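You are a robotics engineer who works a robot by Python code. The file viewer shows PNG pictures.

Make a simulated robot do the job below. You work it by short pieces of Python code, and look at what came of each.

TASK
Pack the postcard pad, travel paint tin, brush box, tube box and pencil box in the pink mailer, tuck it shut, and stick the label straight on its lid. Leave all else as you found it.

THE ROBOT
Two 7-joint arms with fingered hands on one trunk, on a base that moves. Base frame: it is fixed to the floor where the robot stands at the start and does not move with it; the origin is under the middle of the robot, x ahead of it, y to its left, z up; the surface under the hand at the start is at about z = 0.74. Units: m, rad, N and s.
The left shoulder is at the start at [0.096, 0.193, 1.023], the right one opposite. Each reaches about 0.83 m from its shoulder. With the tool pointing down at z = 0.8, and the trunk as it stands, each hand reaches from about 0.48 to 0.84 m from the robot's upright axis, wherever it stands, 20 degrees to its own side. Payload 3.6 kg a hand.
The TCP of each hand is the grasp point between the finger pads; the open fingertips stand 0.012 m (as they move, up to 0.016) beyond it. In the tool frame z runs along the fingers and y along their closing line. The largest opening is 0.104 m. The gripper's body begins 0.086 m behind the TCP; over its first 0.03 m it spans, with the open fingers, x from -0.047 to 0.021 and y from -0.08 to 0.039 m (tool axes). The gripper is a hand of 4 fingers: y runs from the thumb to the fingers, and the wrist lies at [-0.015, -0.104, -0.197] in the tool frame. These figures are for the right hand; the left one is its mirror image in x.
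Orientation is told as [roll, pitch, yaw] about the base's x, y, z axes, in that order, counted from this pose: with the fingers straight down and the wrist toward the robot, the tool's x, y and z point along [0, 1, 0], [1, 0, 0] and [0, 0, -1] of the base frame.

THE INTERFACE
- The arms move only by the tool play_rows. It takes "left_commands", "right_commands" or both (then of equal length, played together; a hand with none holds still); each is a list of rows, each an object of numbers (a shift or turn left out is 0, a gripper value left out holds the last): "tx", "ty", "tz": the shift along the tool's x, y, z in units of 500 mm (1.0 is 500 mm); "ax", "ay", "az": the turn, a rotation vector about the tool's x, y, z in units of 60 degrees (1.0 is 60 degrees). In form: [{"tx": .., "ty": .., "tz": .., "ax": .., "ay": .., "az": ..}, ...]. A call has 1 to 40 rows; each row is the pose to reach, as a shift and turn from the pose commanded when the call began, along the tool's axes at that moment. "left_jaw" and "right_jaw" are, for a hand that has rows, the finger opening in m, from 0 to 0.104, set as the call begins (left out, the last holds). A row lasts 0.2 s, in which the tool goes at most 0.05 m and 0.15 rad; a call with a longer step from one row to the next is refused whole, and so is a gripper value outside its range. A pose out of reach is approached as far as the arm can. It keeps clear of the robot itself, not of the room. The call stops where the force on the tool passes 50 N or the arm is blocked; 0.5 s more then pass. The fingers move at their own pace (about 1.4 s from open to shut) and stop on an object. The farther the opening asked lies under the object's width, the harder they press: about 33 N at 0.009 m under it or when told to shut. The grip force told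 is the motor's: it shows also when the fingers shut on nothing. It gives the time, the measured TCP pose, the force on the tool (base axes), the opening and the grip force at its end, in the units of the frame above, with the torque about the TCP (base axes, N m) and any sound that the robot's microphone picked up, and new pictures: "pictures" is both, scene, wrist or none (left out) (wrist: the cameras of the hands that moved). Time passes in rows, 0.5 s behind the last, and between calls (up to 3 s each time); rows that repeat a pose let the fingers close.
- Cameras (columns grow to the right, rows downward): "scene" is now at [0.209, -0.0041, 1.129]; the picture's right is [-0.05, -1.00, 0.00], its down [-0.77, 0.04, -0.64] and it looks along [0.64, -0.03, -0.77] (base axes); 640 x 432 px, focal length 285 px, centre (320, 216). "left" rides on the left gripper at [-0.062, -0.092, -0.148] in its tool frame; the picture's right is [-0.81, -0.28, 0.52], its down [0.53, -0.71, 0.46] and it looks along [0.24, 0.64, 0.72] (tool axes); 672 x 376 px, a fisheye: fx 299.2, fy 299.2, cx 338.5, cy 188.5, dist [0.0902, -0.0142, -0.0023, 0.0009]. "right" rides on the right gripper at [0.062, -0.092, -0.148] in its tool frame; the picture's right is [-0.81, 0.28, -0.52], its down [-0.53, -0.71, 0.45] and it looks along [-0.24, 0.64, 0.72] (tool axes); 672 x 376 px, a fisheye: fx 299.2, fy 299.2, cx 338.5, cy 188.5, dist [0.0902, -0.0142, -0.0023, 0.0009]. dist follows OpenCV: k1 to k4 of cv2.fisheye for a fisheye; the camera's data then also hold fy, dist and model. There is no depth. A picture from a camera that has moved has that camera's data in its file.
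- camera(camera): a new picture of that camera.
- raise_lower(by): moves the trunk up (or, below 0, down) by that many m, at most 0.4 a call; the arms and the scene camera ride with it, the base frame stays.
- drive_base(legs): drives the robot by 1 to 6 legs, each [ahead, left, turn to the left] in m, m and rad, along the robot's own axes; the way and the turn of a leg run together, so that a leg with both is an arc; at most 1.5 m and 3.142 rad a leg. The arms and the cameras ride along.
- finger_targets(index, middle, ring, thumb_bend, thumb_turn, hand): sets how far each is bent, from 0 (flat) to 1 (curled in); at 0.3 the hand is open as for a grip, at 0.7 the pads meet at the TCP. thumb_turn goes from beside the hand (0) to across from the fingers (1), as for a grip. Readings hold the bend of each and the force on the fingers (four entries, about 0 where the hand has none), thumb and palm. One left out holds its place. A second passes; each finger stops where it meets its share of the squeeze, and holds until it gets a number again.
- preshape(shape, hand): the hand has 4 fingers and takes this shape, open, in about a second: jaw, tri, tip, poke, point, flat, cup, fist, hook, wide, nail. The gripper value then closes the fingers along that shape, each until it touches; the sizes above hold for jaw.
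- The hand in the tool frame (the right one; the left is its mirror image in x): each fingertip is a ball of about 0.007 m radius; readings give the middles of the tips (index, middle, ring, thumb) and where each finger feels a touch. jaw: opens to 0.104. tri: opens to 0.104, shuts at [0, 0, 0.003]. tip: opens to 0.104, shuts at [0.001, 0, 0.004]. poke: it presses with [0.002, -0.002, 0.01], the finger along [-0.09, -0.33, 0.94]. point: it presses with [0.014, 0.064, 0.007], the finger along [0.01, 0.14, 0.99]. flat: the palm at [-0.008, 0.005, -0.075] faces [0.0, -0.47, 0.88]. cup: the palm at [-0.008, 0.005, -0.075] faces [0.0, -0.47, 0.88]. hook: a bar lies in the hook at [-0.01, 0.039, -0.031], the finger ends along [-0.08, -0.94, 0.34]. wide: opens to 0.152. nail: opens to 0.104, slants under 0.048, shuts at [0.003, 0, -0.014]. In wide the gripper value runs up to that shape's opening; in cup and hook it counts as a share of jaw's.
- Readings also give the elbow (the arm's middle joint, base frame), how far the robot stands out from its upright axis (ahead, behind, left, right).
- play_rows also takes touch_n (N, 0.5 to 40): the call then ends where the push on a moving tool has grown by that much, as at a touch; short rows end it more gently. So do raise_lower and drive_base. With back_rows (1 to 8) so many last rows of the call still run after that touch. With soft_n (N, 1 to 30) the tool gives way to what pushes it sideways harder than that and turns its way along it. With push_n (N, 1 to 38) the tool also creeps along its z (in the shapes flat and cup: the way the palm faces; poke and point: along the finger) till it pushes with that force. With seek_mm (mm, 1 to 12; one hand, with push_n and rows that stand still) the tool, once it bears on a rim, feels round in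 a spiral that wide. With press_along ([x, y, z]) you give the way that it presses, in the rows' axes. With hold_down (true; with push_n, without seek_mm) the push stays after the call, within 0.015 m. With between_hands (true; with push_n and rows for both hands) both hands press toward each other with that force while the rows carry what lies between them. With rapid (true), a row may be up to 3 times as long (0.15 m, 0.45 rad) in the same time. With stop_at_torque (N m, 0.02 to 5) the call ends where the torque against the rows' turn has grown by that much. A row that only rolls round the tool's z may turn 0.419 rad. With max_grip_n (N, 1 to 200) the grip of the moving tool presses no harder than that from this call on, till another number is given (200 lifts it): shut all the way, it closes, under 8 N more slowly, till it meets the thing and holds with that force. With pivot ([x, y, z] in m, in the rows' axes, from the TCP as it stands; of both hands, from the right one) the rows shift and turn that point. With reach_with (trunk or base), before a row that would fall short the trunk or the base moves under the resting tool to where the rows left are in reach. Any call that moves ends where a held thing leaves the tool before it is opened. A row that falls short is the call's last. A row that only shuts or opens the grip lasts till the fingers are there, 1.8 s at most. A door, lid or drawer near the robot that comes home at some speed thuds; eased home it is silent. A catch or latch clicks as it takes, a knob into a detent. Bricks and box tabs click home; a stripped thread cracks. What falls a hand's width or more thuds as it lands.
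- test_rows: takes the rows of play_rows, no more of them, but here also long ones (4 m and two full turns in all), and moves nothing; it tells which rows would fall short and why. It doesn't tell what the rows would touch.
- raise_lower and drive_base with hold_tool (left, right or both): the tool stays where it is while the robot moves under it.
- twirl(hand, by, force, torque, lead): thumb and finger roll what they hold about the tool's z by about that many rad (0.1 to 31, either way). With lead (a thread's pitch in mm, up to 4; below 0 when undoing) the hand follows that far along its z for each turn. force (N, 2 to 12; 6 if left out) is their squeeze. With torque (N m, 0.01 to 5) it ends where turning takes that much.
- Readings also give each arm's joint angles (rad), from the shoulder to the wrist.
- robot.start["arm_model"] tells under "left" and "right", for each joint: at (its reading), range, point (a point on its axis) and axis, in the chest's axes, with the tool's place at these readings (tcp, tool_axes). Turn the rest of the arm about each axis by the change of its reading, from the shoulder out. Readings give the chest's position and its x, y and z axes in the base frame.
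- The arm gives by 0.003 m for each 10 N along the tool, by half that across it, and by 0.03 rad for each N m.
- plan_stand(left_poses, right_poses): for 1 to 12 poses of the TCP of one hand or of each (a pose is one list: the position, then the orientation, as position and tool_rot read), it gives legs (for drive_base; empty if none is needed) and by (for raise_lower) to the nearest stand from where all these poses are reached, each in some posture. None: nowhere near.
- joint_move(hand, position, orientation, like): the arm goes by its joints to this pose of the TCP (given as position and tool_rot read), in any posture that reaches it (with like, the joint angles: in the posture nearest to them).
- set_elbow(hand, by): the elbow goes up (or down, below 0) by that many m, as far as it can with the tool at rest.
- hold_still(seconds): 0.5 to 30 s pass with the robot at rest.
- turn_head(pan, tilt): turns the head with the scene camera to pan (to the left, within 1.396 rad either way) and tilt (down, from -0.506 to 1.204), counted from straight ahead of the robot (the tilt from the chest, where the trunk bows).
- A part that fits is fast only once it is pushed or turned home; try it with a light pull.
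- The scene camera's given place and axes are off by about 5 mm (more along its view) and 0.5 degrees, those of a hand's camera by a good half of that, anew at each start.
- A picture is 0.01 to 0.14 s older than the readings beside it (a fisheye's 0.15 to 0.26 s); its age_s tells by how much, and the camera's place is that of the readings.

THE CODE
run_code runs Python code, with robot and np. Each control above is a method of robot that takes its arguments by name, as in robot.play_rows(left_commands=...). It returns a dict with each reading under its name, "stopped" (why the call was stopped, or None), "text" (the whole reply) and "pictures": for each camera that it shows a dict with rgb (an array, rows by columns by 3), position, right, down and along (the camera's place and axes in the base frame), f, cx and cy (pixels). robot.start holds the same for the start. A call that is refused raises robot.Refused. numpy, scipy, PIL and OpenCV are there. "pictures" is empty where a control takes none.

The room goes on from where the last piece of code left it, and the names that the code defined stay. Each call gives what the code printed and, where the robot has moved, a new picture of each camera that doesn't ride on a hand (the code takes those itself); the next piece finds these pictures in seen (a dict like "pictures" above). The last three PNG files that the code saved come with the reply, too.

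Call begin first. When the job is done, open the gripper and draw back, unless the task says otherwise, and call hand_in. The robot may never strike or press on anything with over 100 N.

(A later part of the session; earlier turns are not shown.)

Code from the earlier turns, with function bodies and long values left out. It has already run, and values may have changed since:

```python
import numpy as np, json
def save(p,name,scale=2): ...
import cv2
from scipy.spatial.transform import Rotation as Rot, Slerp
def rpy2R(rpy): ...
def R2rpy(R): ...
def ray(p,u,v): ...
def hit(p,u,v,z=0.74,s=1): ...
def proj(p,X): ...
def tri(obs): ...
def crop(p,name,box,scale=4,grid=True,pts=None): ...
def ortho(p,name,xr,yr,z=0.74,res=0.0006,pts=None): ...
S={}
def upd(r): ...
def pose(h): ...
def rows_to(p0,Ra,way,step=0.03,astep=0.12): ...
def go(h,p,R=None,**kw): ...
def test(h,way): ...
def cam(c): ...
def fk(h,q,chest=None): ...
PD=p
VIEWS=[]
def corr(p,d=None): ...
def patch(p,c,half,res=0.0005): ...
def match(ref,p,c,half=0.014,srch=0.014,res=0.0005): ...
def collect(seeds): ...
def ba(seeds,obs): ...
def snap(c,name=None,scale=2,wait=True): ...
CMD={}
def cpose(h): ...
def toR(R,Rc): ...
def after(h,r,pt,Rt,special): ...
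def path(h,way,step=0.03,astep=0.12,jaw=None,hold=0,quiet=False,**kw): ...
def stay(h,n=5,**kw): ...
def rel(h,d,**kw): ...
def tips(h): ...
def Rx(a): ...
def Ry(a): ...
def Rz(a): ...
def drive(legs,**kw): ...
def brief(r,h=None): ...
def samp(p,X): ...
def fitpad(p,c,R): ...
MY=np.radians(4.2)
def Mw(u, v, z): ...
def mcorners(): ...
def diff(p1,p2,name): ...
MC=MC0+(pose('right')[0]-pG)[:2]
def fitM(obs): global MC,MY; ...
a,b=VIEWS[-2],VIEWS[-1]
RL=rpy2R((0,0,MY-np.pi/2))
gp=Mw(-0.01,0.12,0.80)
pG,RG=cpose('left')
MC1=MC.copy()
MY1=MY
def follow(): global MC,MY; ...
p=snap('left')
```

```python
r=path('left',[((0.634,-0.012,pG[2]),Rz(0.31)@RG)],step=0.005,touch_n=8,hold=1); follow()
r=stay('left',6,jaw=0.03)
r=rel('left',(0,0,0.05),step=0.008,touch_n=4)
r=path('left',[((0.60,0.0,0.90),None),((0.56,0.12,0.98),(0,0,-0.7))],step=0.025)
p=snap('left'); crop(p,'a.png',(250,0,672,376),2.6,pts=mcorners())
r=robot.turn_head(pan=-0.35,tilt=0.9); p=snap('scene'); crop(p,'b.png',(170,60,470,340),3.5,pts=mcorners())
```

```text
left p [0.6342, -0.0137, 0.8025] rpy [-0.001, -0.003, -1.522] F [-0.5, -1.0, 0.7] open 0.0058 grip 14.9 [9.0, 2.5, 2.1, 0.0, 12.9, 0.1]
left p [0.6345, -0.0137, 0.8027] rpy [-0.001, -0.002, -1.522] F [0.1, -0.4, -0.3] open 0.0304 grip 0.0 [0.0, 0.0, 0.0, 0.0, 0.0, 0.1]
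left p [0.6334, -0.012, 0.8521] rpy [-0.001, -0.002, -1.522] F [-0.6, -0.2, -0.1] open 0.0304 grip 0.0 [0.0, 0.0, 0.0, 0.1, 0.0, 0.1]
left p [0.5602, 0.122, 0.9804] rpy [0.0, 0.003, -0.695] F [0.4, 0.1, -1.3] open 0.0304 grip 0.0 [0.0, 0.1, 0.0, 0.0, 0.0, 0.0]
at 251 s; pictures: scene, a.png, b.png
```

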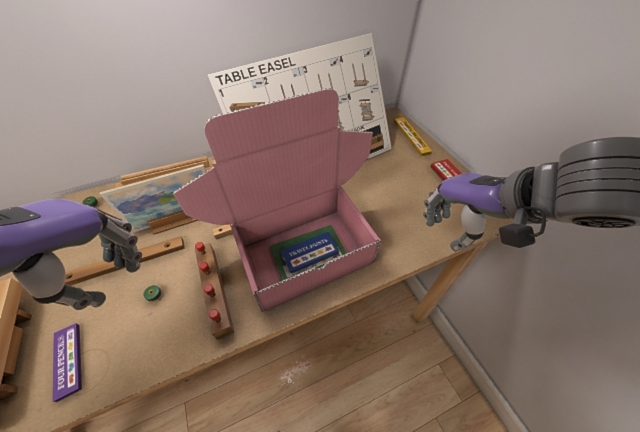

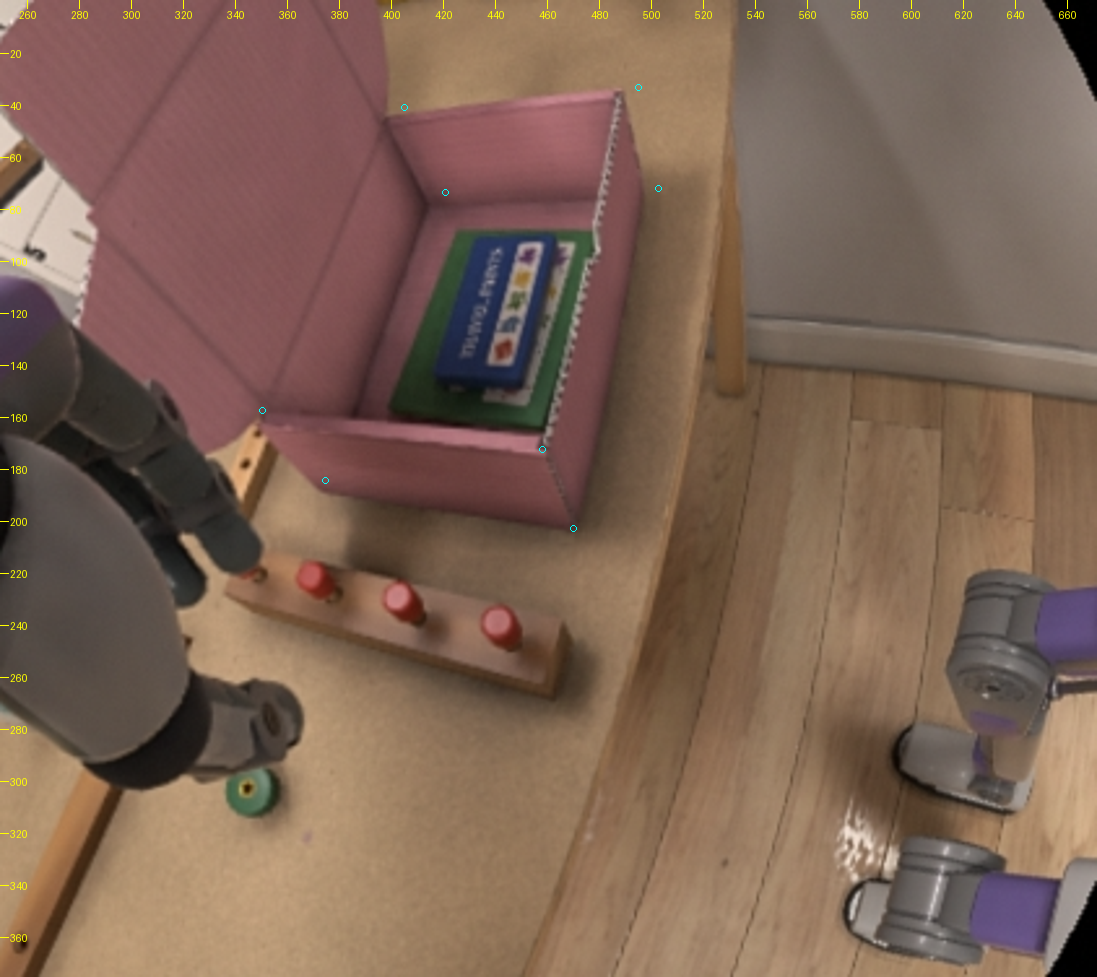

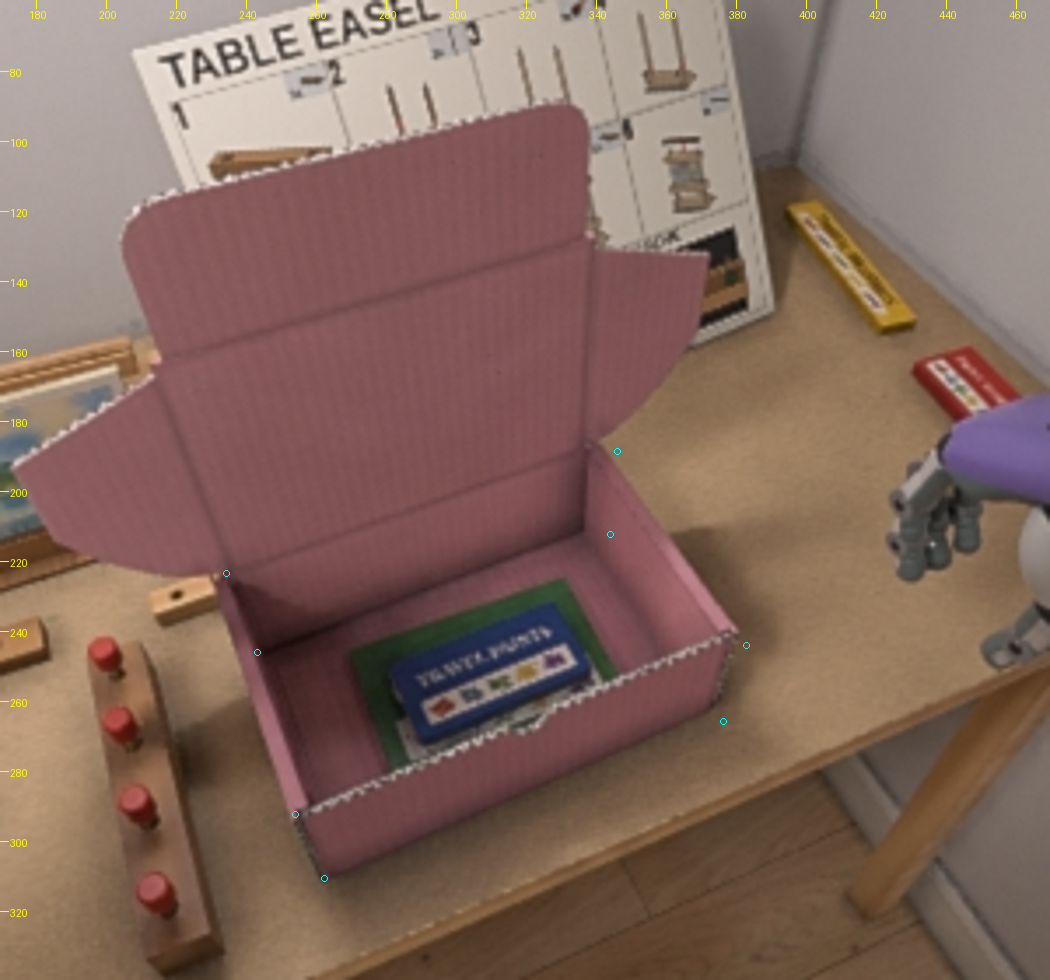

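```python
a,b=VIEWS[-1],VIEWS[-2]
fitM([(a,'FLt',253.5,291.7),(a,'FLb',262,309.5),(a,'BLt',231,223.5),(a,'FRt',380,240),(b,'FLt',457.7,172.8),(b,'FLb',470,202.5),(b,'FRt',488.5,34.5),(b,'BLb',373.5,187.5)])
PSC=a
r=path('right',[((0.60,-0.37,0.93),(0,0,-0.2)),((0.68,-0.48,0.92),(0,0,-1.0))],step=0.025,hold=1)
print(S['right_joint angles'],S['right_elbow'],S['stands out'],tips('right'))
p=snap('right','a.png'); PB=p
ortho(p,'b.png',(0.68,1.08),(-0.68,-0.42),z=0.752,res=0.0004)
```

```text
mailer [ 0.6556 -0.1299] 4.9891144953821165 [ 0.2  0.3 -0.1  0.7  0.1  0.5 -0.2  0.  -0.2 -0.3 -0.6  0.2  0.1 -1.  -0.3  0. ]
right p [0.679, -0.4791, 0.9205] rpy [0.001, 0.005, -0.998] F [-0.3, -0.3, 0.4] open 0.0404 grip 0.0 [0.1, 0.0, 0.0, 0.0, 0.0, 0.0]
[1.555, 1.325, -1.121, 1.847, 0.801, -1.515, 1.524] [0.3457, -0.5124, 1.1257] [0.543, 0.26, 0.545, 0.556] [[ 0.6987 -0.4984  0.917 ]
 [ 0.6841 -0.509   0.9163]
 [ 0.6708 -0.5163  0.9202]
 [ 0.6642 -0.4558  0.9171]]
at 254 s; pictures: scene, a.png, b.png
```

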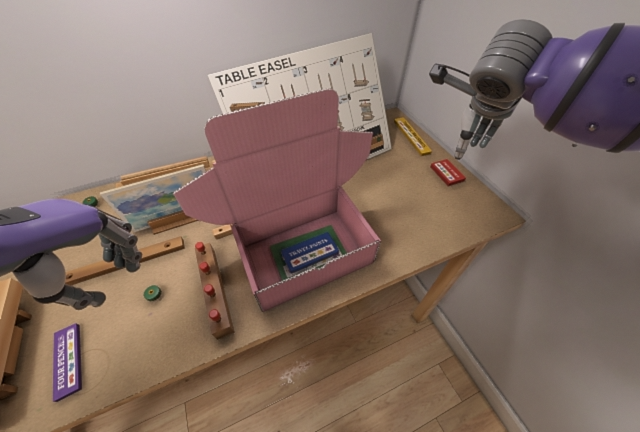

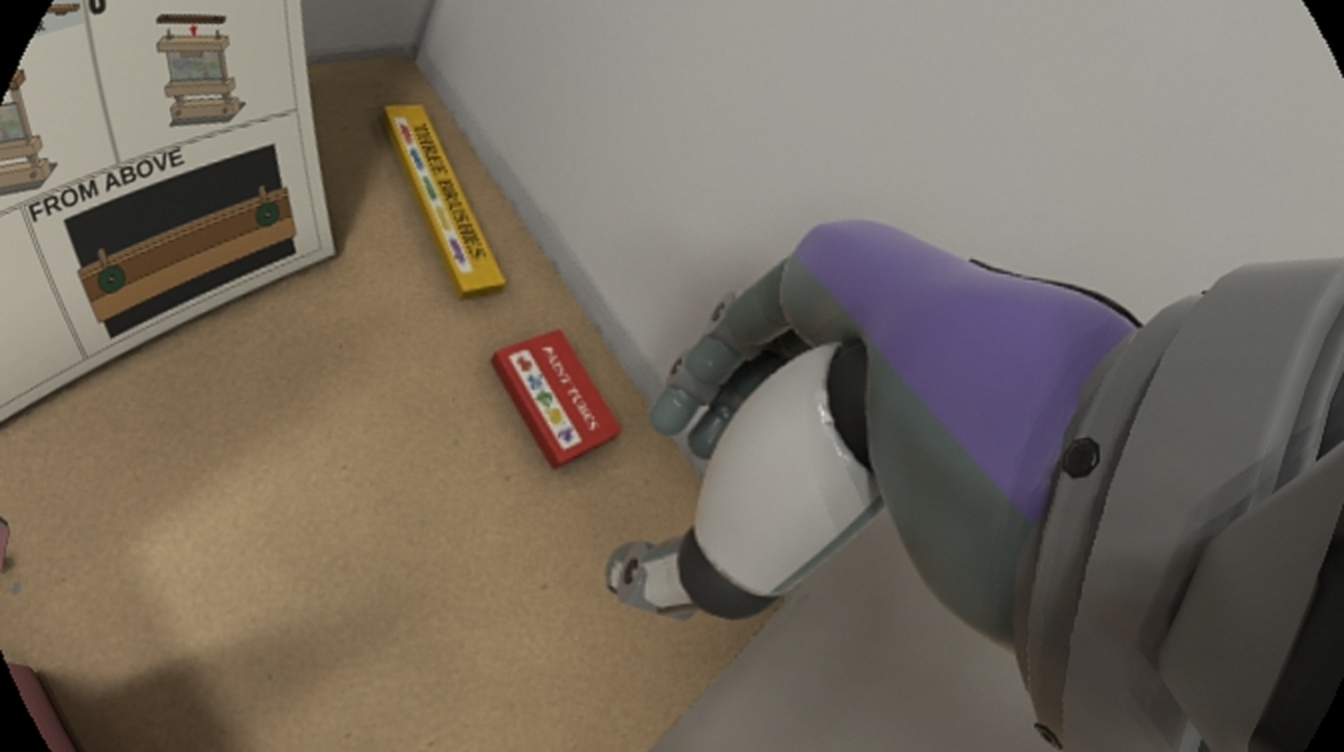

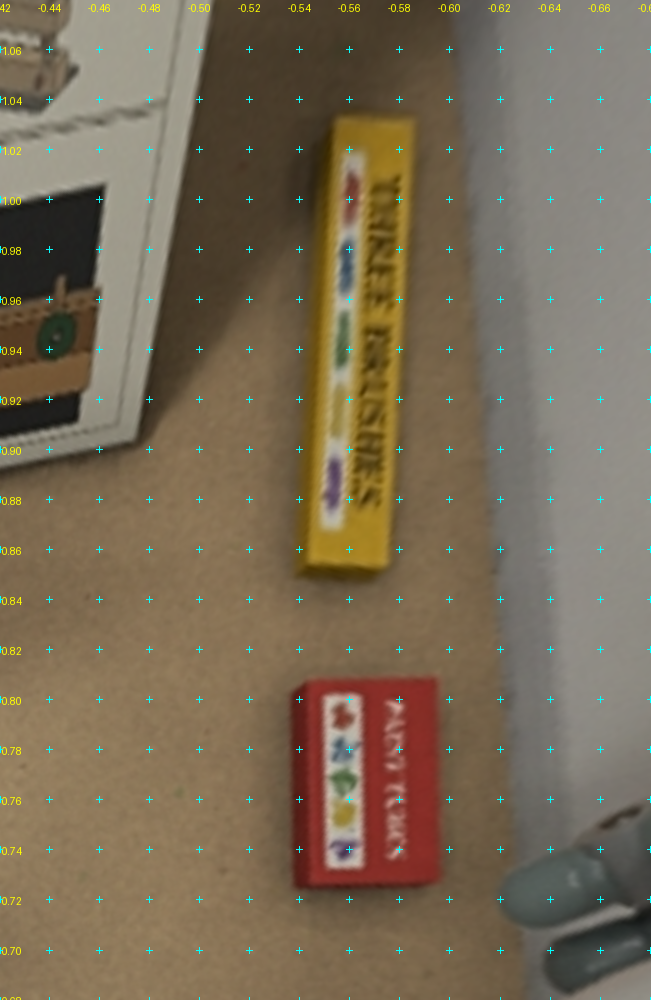

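```python
PA=VIEWS[6]; PSC2=snap('scene')
def heights(c,views,zs=np.arange(0.74,0.775,0.001),half=0.011):
    best=[]
    for z in zs:
        X=hit(views[0],*proj(views[0],c),z)
        T=cv2.GaussianBlur(patch(views[0],X,half),(0,0),2)
        best.append(np.mean([cv2.matchTemplate(cv2.GaussianBlur(patch(v,X,half),(0,0),2),T,cv2.TM_CCOEFF_NORMED)[0,0] for v in views[1:]]))
    i=np.argmax(best); return hit(views[0],*proj(views[0],c),zs[i]),best[i]
for c in [(0.885,-0.559,0.752),(0.95,-0.563,0.752),(1.0,-0.567,0.752),(0.745,-0.562,0.752),(0.765,-0.562,.752)]:
    print(heights(np.array(c),[PB,PA,PSC2]))
print('card BR',tri([(PA,162,227),(PB,167.5,127),(PSC2,391,149)]))
print('card TR',tri([(PA,108.7,72.3),(PSC2,373,33),(VIEWS[0],463.5,57.5),(VIEWS[2],318.5,48.5)]))
# wall corner line: intersect the planes through two views
def plane(p,a,b): n=np.cross(ray(p,*a),ray(p,*b)); return n/np.linalg.norm(n),np.array(p['position'])
n1,o1=plane(PA,(176.5,124),(208,2)); n2,o2=plane(PSC2,(397,103),(417,2)); n3,o3=plane(PB,(208.5,26),(217,2))
for z in (0.8,1.0):
    A=np.array([n1[:2],n2[:2],n3[:2]]);b=np.array([n1@o1-n1[2]*z,n2@o2-n2[2]*z,n3@o3-n3[2]*z]); print('corner',np.linalg.lstsq(A,b,rcond=None)[0])
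print('skirting foot',hit(PD,480,352,0.0),hit(PD,450,235,0.0))
print('table right edge',hit(PB,208,29,0.739),hit(PB,325,200,0.739),hit(PSC2,525,220.5,0.739))
crop(PSC2,'a.png',(340,0,560,240),4)
```

```text
(array([ 0.8876, -0.5614,  0.748 ]), np.float32(0.8579656))
(array([ 0.9534, -0.5655,  0.748 ]), np.float32(0.8855602))
(array([ 1.0041, -0.5695,  0.748 ]), np.float32(0.82234365))
(array([ 0.7454, -0.5632,  0.75  ]), np.float32(0.9241374))
(array([ 0.7655, -0.5632,  0.75  ]), np.float32(0.9281603))
card BR (array([ 0.9128, -0.4792,  0.7388]), [0.0007, 0.0004, 0.0003])
card TR (array([ 1.0558, -0.4495,  1.0028]), [0.0006, 0.0008, 0.0027, 0.0023])
corner [ 1.1737 -0.6523]
corner [ 1.2531 -0.705 ]
skirting foot [-0.0018 -0.6953  0.    ] [ 0.53   -0.6527  0.    ]
table right edge [ 1.1089 -0.6129  0.739 ] [ 0.74   -0.6405  0.739 ] [ 0.5662 -0.6468  0.739 ]
at 254 s; pictures: a.png
```

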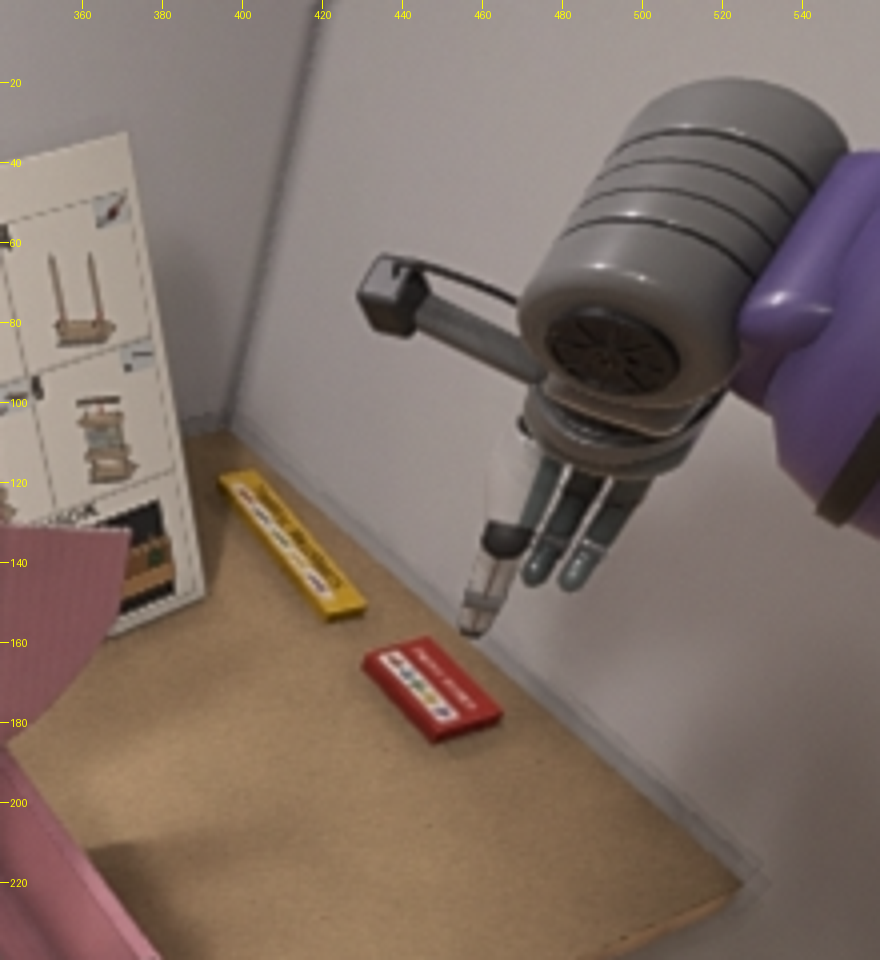

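```python
r=go('left',(0.52,0.28,1.0),(0,0,-0.2),step=0.03,quiet=True)
r=drive([[0.09,0,0]])
r=robot.preshape(shape='tip',hand='right'); upd(r)
r=stay('right',6,jaw=0.052); print(S['right_fingertips'])
BR=np.array([0.947,-0.5675]); yawB=np.radians(-93.5)
RB=rpy2R((0,0,yawB))@Ry(np.radians(30)); print(RB, 'wrist',np.r_[BR,0.75]+RB@[-0.015,-0.104,-0.197],'cam',np.r_[BR,0.75]+RB@[0.062,-0.092,-0.148])
t=test('right',[((0.82,-0.54,0.86),RB),((BR[0],BR[1],0.80),RB),((BR[0],BR[1],0.75),RB)])
```

```text
left p [0.648, 0.1382, 0.9826] rpy [0.0, 0.006, -0.645] F [-0.5, -1.2, 0.2] open 0.0304 grip 0.1 [0.0, 0.0, 0.1, 0.0, 0.0, 0.1]
right p [0.7687, -0.4788, 0.92] rpy [0.002, 0.003, -0.998] F [0.4, 0.4, -0.5] open 0.0404 grip 0.0 [0.1, 0.1, 0.0, 0.1, 0.0, 0.1]
base [0.2656, -0.0261, 0.001] [0.544, 0.26, 0.553, 0.556]
right p [0.7684, -0.4788, 0.9204] rpy [0.002, 0.003, -0.998] F [-0.4, -0.7, 0.8] open 0.0514 grip 0.1 [0.1, 0.1, 0.0, 0.0, 0.1, 0.0]
[[0.0, 0.0329, 0.0045], [-0.0088, -0.0041, -0.0471], [-0.0248, -0.0069, -0.055], [0.0002, -0.0339, 0.0041]]
[[ 0.8644 -0.061   0.4991]
 [-0.0529 -0.9981 -0.0305]
 [ 0.5     0.     -0.866 ]] wrist [ 0.8421 -0.4569  0.9131] cam [ 0.9323 -0.4744  0.9092]
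11 rows: right hand would fall short: row 11 (row 11: the arm is stretched; short by 0.023 m and 0.0 rad; the last pose is in reach with the trunk moved by -0.15 m; with reach_with the robot looks for a place from which the rows are in reach)
right fingertips at the last pose, as now bent (base frame): [[0.947, -0.601, 0.746], [0.916, -0.562, 0.785], [0.898, -0.558, 0.784], [0.951, -0.535, 0.746]]
at 259 s; pictures: scene
```

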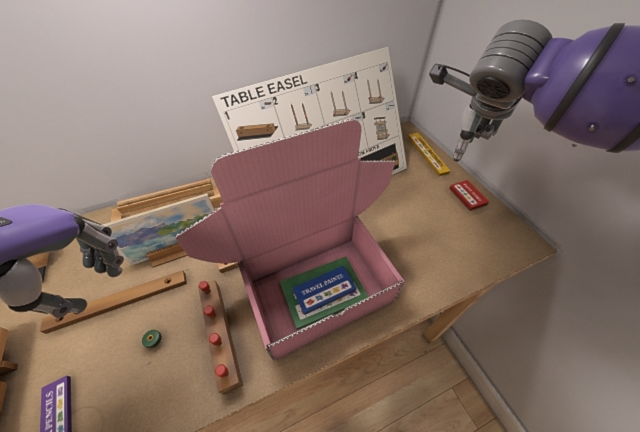

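```python
def path(h,way,step=0.03,astep=0.12,jaw=None,hold=0,quiet=False,**kw):
    p0,Ra=cpose(h); rows=rows_to(p0,Ra,way,step,astep); rows+= [rows[-1]]*hold
    assert len(rows)<=40,len(rows)
    Rt=Ra
    for _,R in way: Rt=toR(R,Rt)
    a={h+'_commands':rows}
    if jaw is not None: a[h+'_jaw']=jaw
    r=robot.play_rows(**a,**kw); upd(r)
    after(h,r,np.array(way[-1][0],float),Rt,any(k in kw for k in('push_n','soft_n','reach_with')))
    r['short']='out of reach' in r['text']
    if r['short']: CMD.pop(h,None)
    if not quiet or r['short'] or r['stopped']: brief(r,h)
    return r
r=go('left',(0.64,0.30,0.98),(0,0,-0.2),step=0.03)
r=go('right',(0.82,-0.50,0.87),RB,step=0.02,hold=1); print(S['right_elbow'],S['stands out'],S['right_joint angles'])
if S['stands out'][3]<0.55:
    r=drive([[0.025,-0.04,0]])
t=test('right',[((0.88,-0.56,0.82),RB),((BR[0],BR[1],0.80),RB),((BR[0],BR[1],0.745),RB)])
p=snap('right','a.png')
```

```text
left p [0.6413, 0.299, 0.983] rpy [-0.003, -0.002, -0.2] F [0.4, -0.8, 0.2] open 0.0304 grip 0.2 [0.0, 0.0, 0.1, 0.0, 0.1, 0.0]
right p [0.8194, -0.5009, 0.8693] rpy [0.522, 0.006, -1.637] F [0.9, 1.1, 0.7] open 0.0514 grip 0.0 [0.1, 0.1, 0.0, 0.0, 0.0, 0.0]
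[0.4533, -0.4961, 1.0831] [0.568, 0.26, 0.57, 0.544] [1.363, 1.203, -1.082, 1.73, 0.496, -1.447, 2.417]
left p [0.6644, 0.2592, 0.983] rpy [-0.003, -0.002, -0.202] F [-0.1, -0.3, -1.3] open 0.0304 grip 0.0 [0.1, 0.0, 0.0, 0.1, 0.1, 0.1]
right p [0.8434, -0.5416, 0.869] rpy [0.522, 0.004, -1.636] F [0.6, -0.2, 0.3] open 0.0514 grip 0.0 [0.1, 0.0, 0.0, 0.0, 0.0, 0.0]
base [0.2891, -0.0606, 0.005] [0.568, 0.26, 0.569, 0.545]
6 rows: every row is in reach
right fingertips at the last pose, as now bent (base frame): [[0.948, -0.601, 0.742], [0.917, -0.562, 0.781], [0.899, -0.558, 0.78], [0.952, -0.534, 0.742]]
at 265 s; pictures: scene, a.png
```

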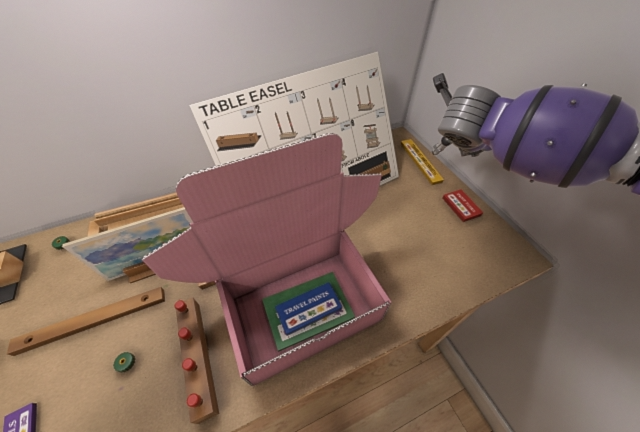

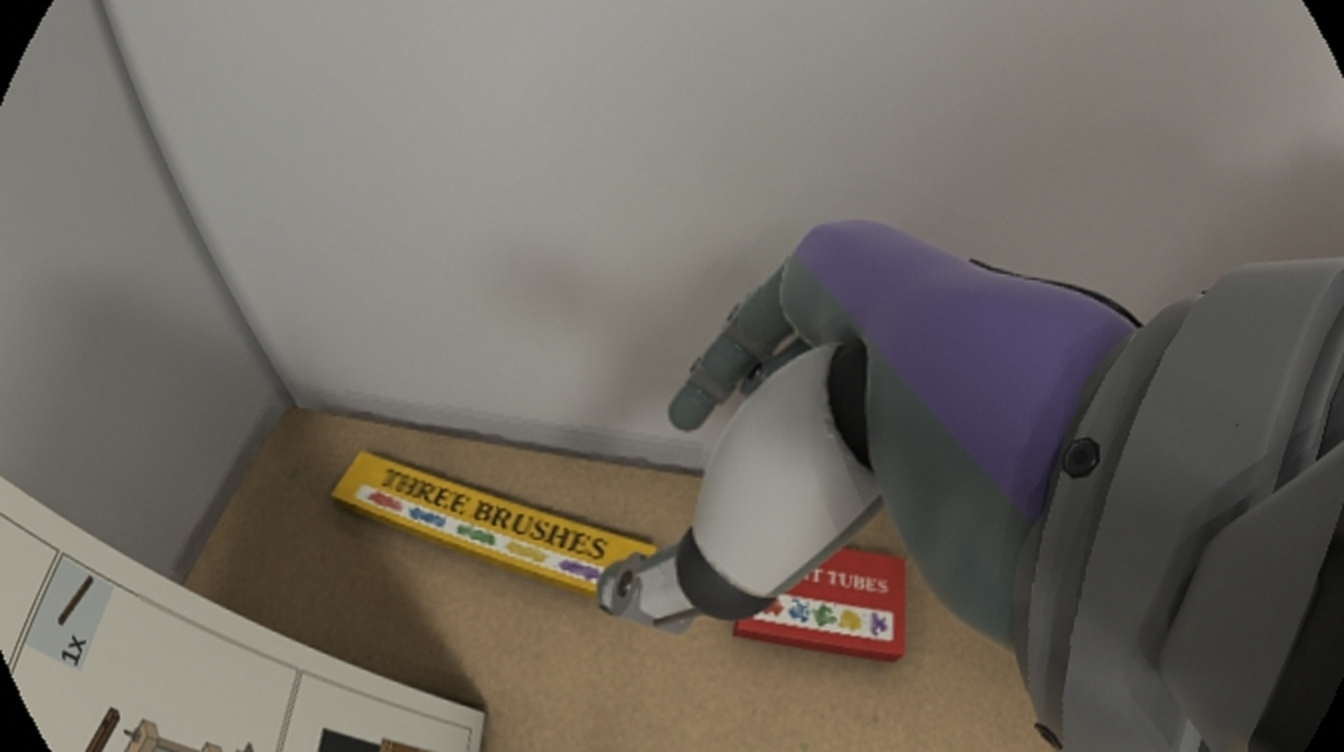

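```python
r=path('right',[((0.88,-0.56,0.82),RB)],step=0.01,touch_n=4)
r=path('right',[((0.944,-0.566,0.79),RB),((0.944,-0.566,0.772),RB)],step=0.005,touch_n=3,hold=1); print(tips('right'),S['right_joint angles'],S['stands out'])
p=snap('right','a.png'); ortho(p,'b.png',(0.80,1.08),(-0.68,-0.42),z=0.748,res=0.0004,pts=tips('right')[[0,3]])
p=snap('scene'); crop(p,'c.png',(340,50,560,240),4)
```

```text
right p [0.8816, -0.5596, 0.8187] rpy [0.521, 0.003, -1.635] F [-0.1, 0.0, 0.2] open 0.0514 grip 0.0 [0.0, 0.1, 0.0, 0.0, 0.0, 0.0]
right p [0.9458, -0.5662, 0.7737] rpy [0.521, 0.002, -1.635] F [-0.3, 0.6, -0.4] open 0.0514 grip 0.0 [0.0, 0.0, 0.1, 0.0, 0.0, 0.1]
[[ 0.9459 -0.5992  0.7697]
 [ 0.915  -0.5602  0.8102]
 [ 0.8975 -0.5562  0.8091]
 [ 0.9502 -0.5325  0.7703]] [1.438, 0.773, -1.131, 0.922, 0.386, -1.073, 2.257] [0.669, 0.26, 0.57, 0.557]
at 273 s; pictures: scene, a.png, b.png, c.png
```

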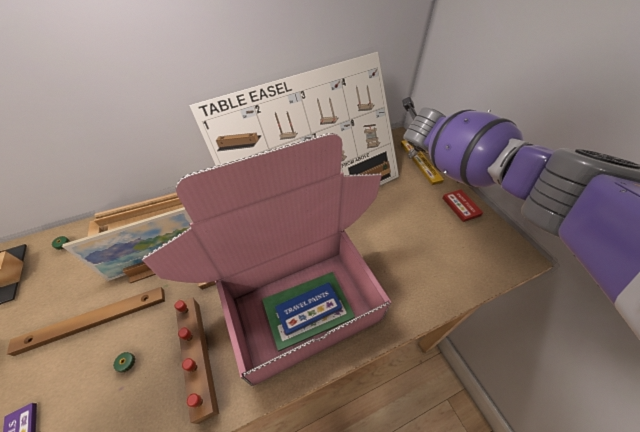

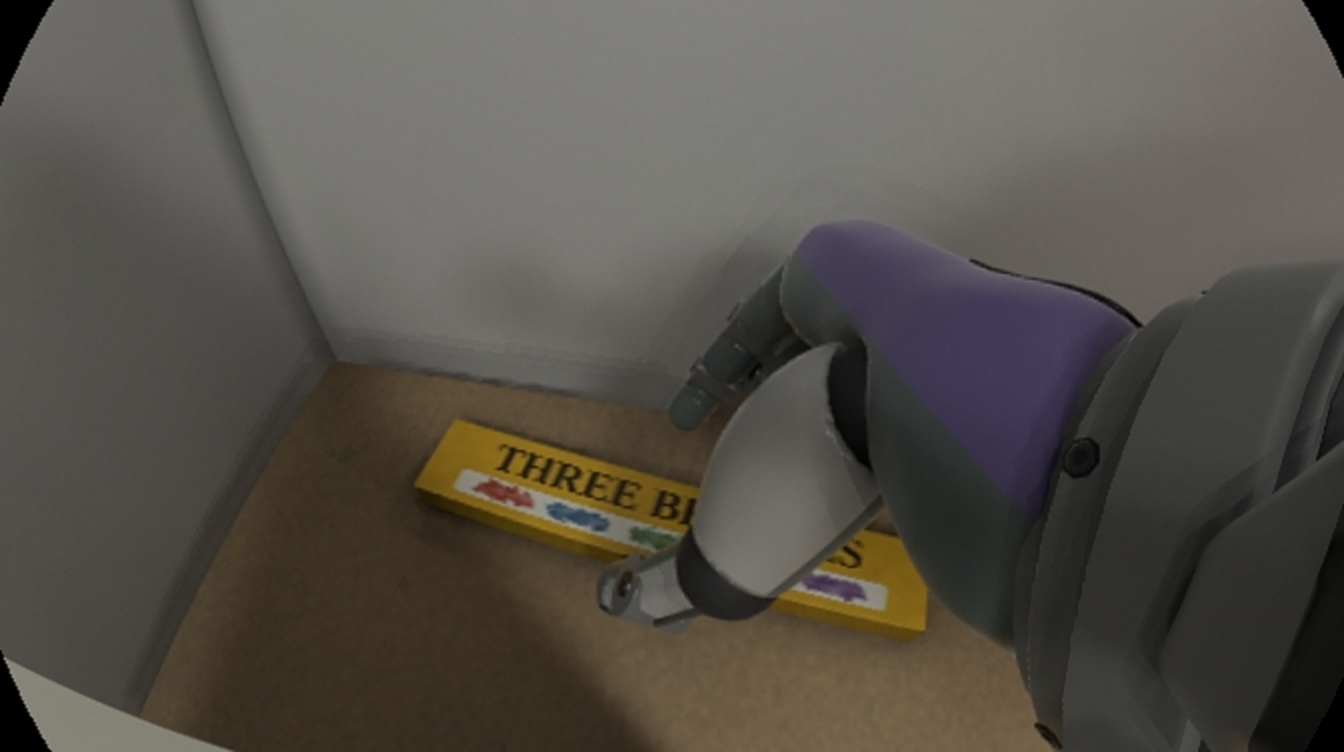

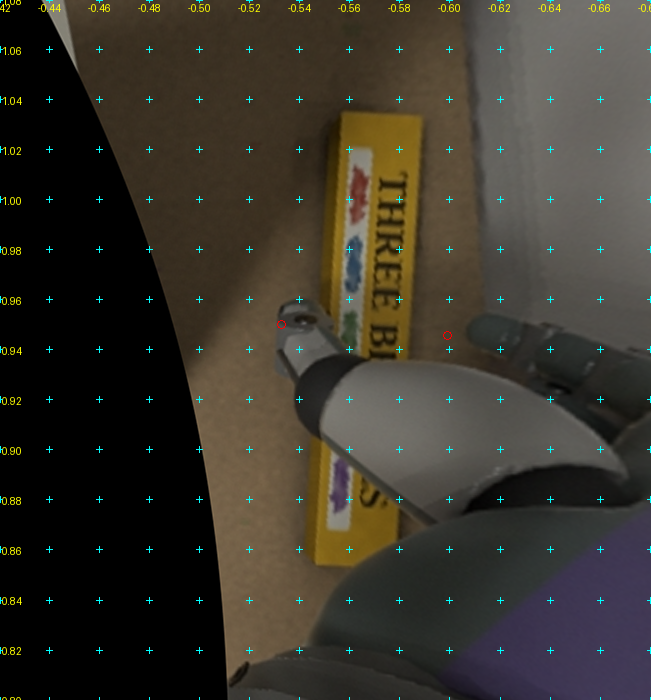

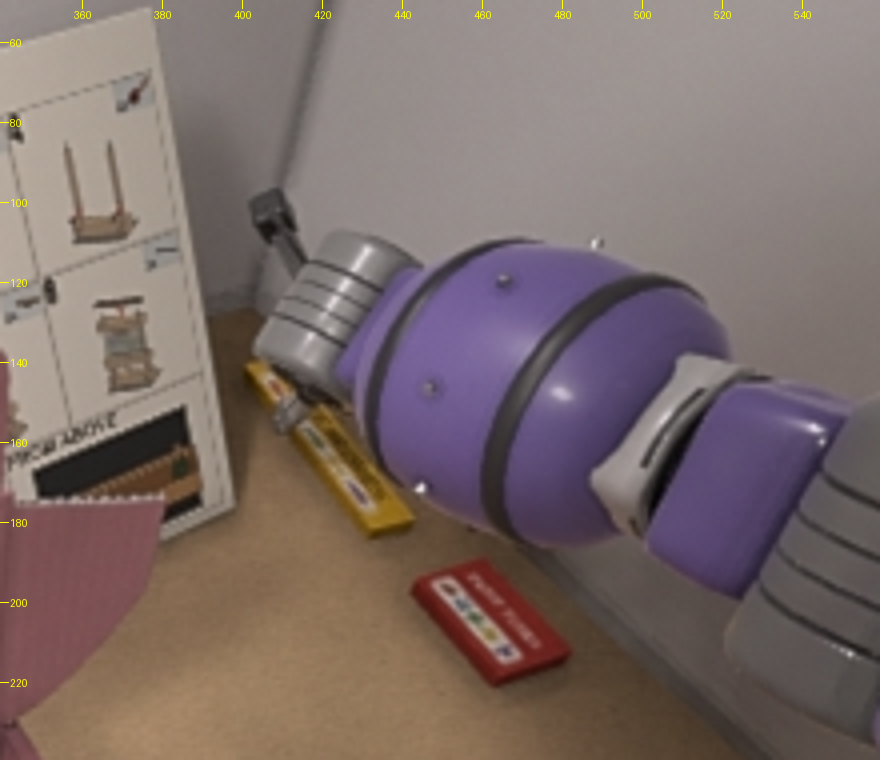

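```python
r=go('right',(0.9415,-0.5675,0.742),RB,step=0.002,touch_n=2.5,jaw=0.046); print(tips('right'))
r=stay('right',9,jaw=0.0,max_grip_n=10,push_n=2); print(tips('right'))
r=rel('right',(0,0,0.015),step=0.003,hold=1); print(tips('right'))
p1=snap('right','a.png'); brief(robot.hold_still(seconds=1.0),'right'); p2=snap('right'); diff(p1,p2,'b.png')
p=snap('scene'); crop(p,'c.png',(340,50,560,240),4)
```

```text
right p [0.9408, -0.5669, 0.7522] rpy [0.521, 0.003, -1.635] F [0.2, 0.9, 0.6] open 0.0475 grip 0.1 [0.0, 0.0, 0.1, 0.1, 0.4, 0.0]
   >> ["stopped in row 13 (right hand): the force on the tool changed by as much as was asked; the commanded pose now lies on the row's line, as far along as the tool got"]
[[ 0.9418 -0.5971  0.7485]
 [ 0.91   -0.5609  0.7887]
 [ 0.8925 -0.557   0.7876]
 [ 0.9443 -0.5359  0.7501]]
right p [0.9412, -0.5665, 0.752] rpy [0.524, 0.003, -1.636] F [-0.6, 0.8, 2.4] open 0.0294 grip 6.5 [7.3, 0.0, 0.0, 0.0, 8.9, 0.0]
[[ 0.9433 -0.5868  0.7491]
 [ 0.905  -0.5609  0.798 ]
 [ 0.8868 -0.5595  0.7954]
 [ 0.9458 -0.5454  0.75  ]]
right p [0.9415, -0.5666, 0.767] rpy [0.524, 0.003, -1.636] F [0.8, 0.8, -0.4] open 0.027 grip 4.5 [3.6, 0.1, 0.0, 0.0, 3.7, 0.0]
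[[ 0.9433 -0.5879  0.7639]
 [ 0.9052 -0.5615  0.8119]
 [ 0.888  -0.559   0.8097]
 [ 0.9454 -0.5442  0.7649]]
right p [0.9415, -0.5666, 0.7666] rpy [0.524, 0.001, -1.636] F [-1.0, 0.7, -0.1] open 0.027 grip 4.6 [3.7, 0.1, 0.0, 0.0, 3.6, 0.0]
at 284 s; pictures: scene, a.png, b.png, c.png
```

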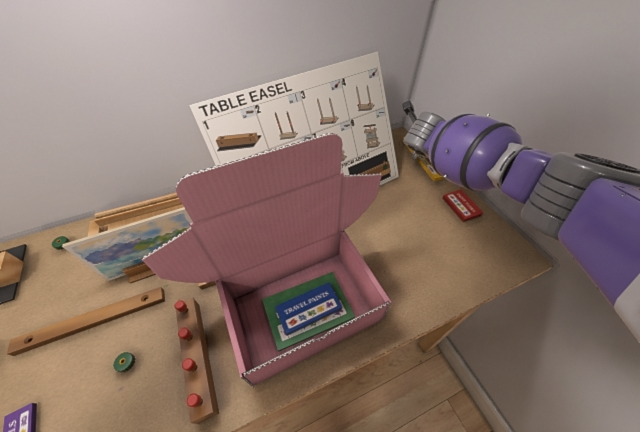

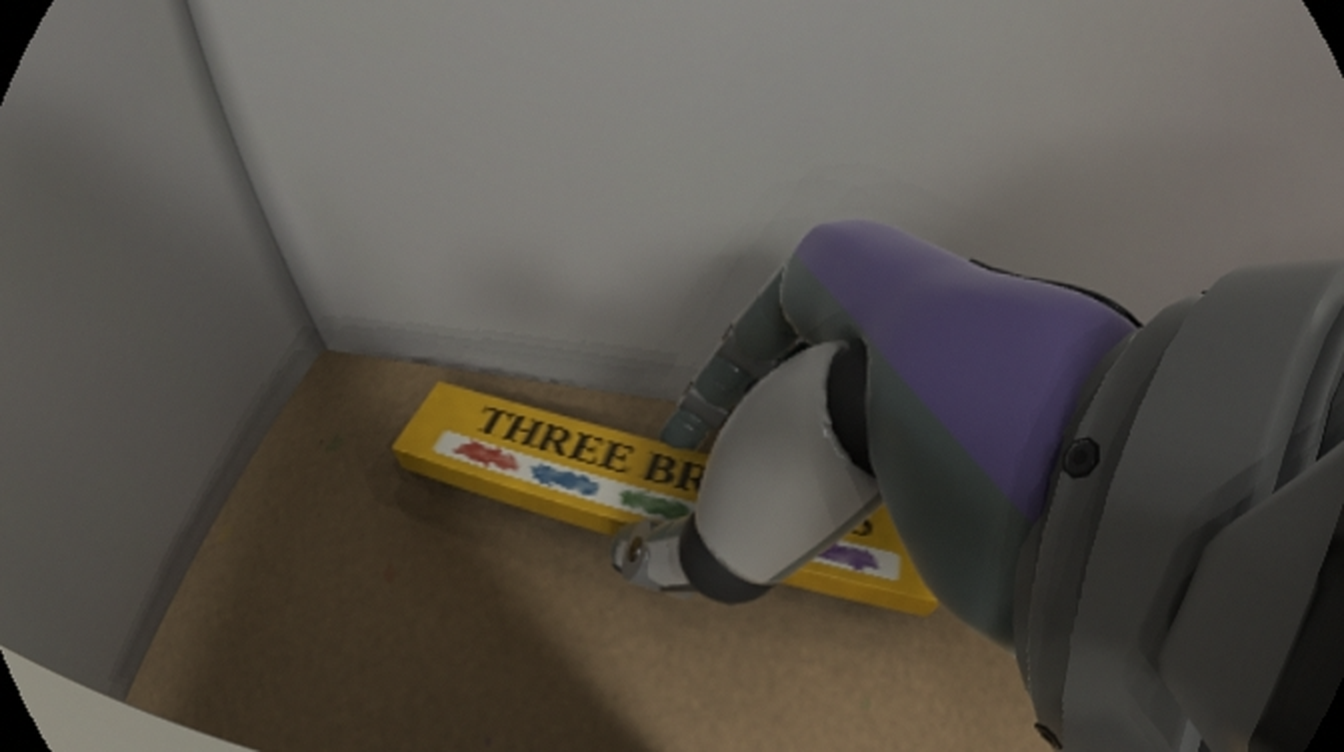

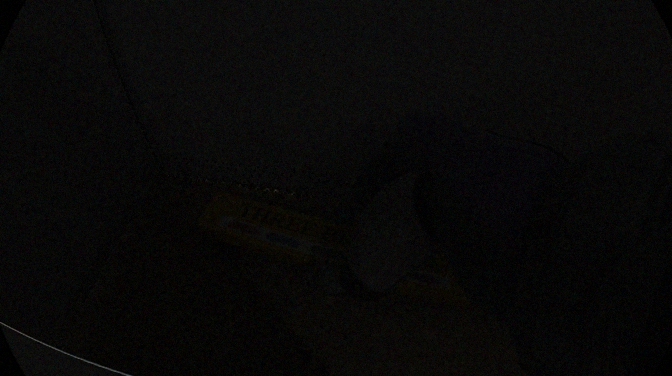

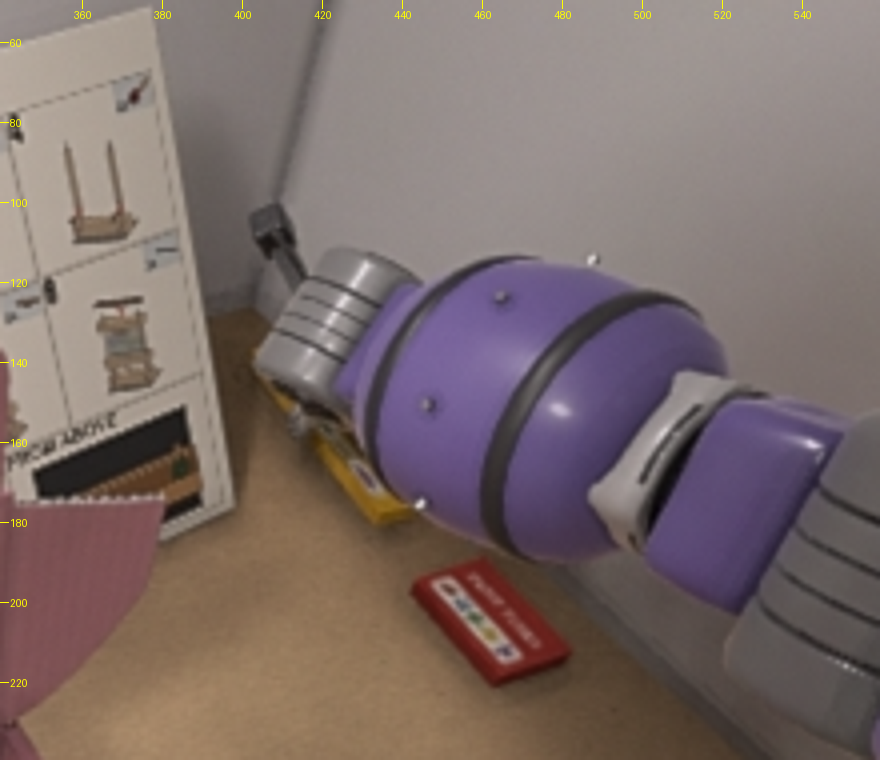

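```python
r=path('right',[((0.935,-0.564,0.785),RB),((0.80,-0.545,0.795),RB)],step=0.012,hold=1); print(S['stands out'],S['right_elbow'])
p=snap('right','a.png')
if S['right_finger_force']>2:
    r=drive([[-0.11,0.11,0]])
    p=snap('right','b.png')
```

```text
right p [0.8007, -0.5463, 0.7946] rpy [0.523, -0.007, -1.628] F [0.1, 0.0, -0.3] open 0.0267 grip 4.6 [3.7, 0.1, 0.0, 0.0, 3.7, 0.0]
[0.523, 0.26, 0.57, 0.548] [0.4473, -0.542, 1.0663]
left p [0.5563, 0.3662, 0.9834] rpy [-0.001, -0.002, -0.203] F [0.0, -0.2, 0.2] open 0.0304 grip 0.1 [0.0, 0.0, 0.1, 0.0, 0.0, 0.0]
right p [0.6908, -0.4386, 0.7949] rpy [0.523, -0.005, -1.627] F [0.3, 0.8, 0.0] open 0.0267 grip 4.6 [3.5, 0.0, 0.1, 0.0, 3.7, 0.0]
base [0.1848, 0.0443, 0.001] [0.523, 0.26, 0.57, 0.547]
at 290 s; pictures: scene, a.png, b.png
```

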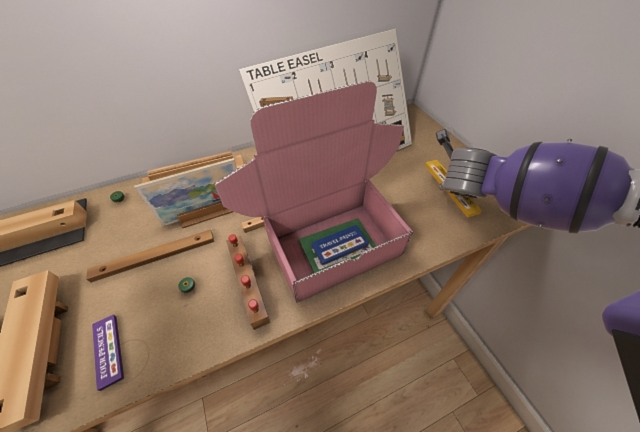

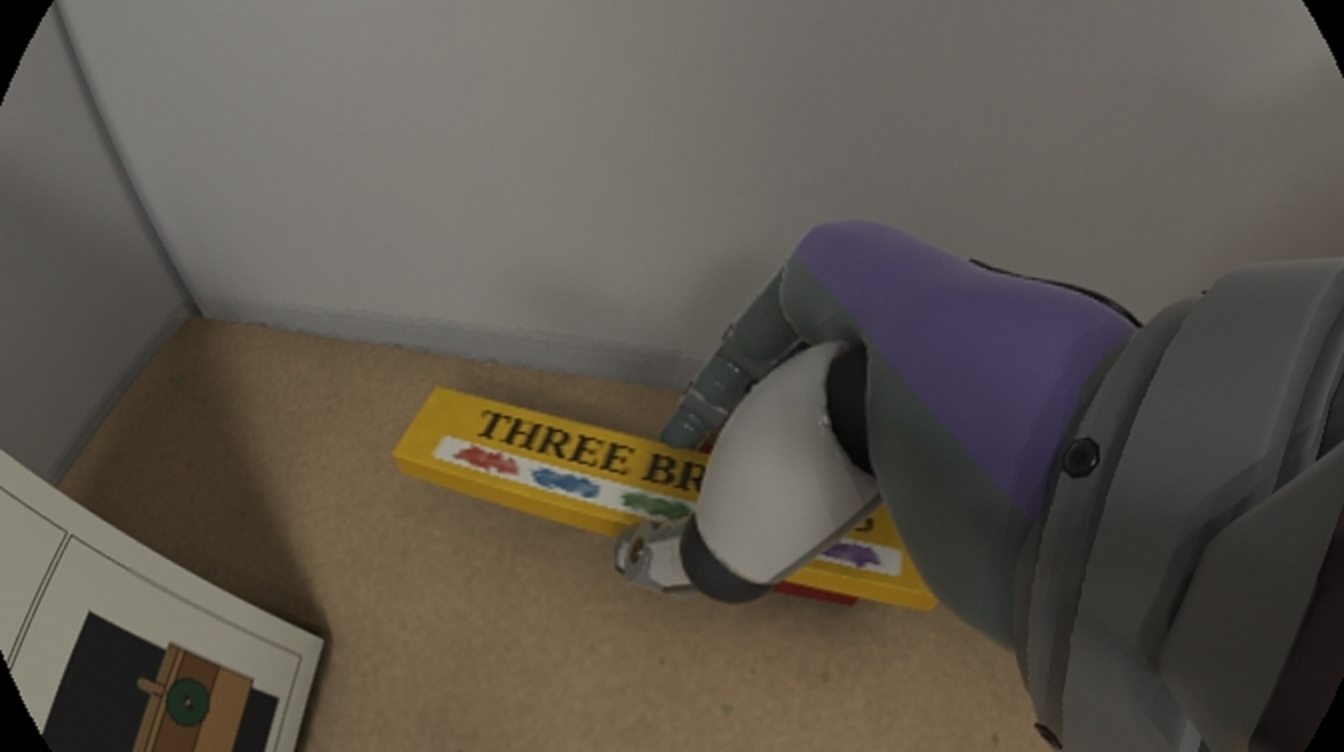

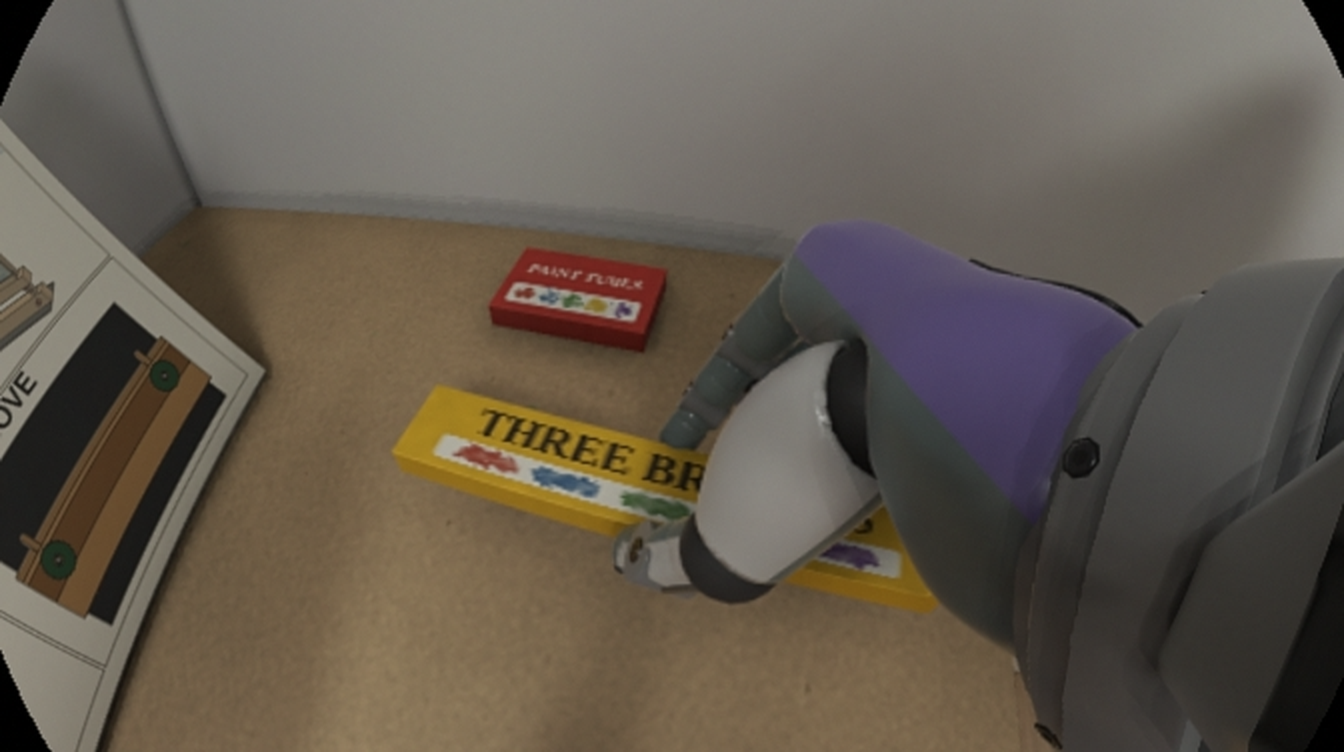

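```python
RB1=rpy2R((0,0,-0.8))@Ry(np.radians(30)); RB2=rpy2R((0,0,MY))@Ry(np.radians(30))
way=[((0.66,-0.42,0.865),RB),((0.62,-0.30,0.87),RB1),((0.62,-0.15,0.87),RB2),(Mw(0.0,-0.002,0.85),RB2)]
t=test('right',way+[(Mw(0.0,-0.002,0.775),RB2)])
if 'every row' in t['text']:
    r=path('right',way,step=0.015,astep=0.09,hold=1); print(S['stands out'],S['right_elbow'],S['right_joint angles'],tips('right'))
    p=snap('right'); crop(p,'a.png',(60,0,560,376),2.5,pts=mcorners())
    p=snap('scene'); crop(p,'b.png',(220,90,480,320),4,pts=mcorners())
```

```text
17 rows: every row is in reach
right fingertips at the last pose, as now bent (base frame): [[0.677, -0.129, 0.77], [0.656, -0.168, 0.818], [0.656, -0.186, 0.817], [0.634, -0.133, 0.771]]
right p [0.6572, -0.1317, 0.8479] rpy [0.521, 0.004, 0.089] F [0.5, -0.4, -0.7] open 0.0267 grip 5.0 [3.6, 0.0, 0.0, 0.0, 3.6, 0.0]
[0.523, 0.26, 0.57, 0.55] [0.3504, -0.4326, 1.072] [1.206, 1.23, -1.087, 2.061, 1.016, -0.604, 0.981] [[ 0.6779 -0.1267  0.8448]
 [ 0.657  -0.1674  0.8922]
 [ 0.6572 -0.1861  0.8915]
 [ 0.6351 -0.1322  0.8454]]
at 297 s; pictures: scene, a.png, b.png
```

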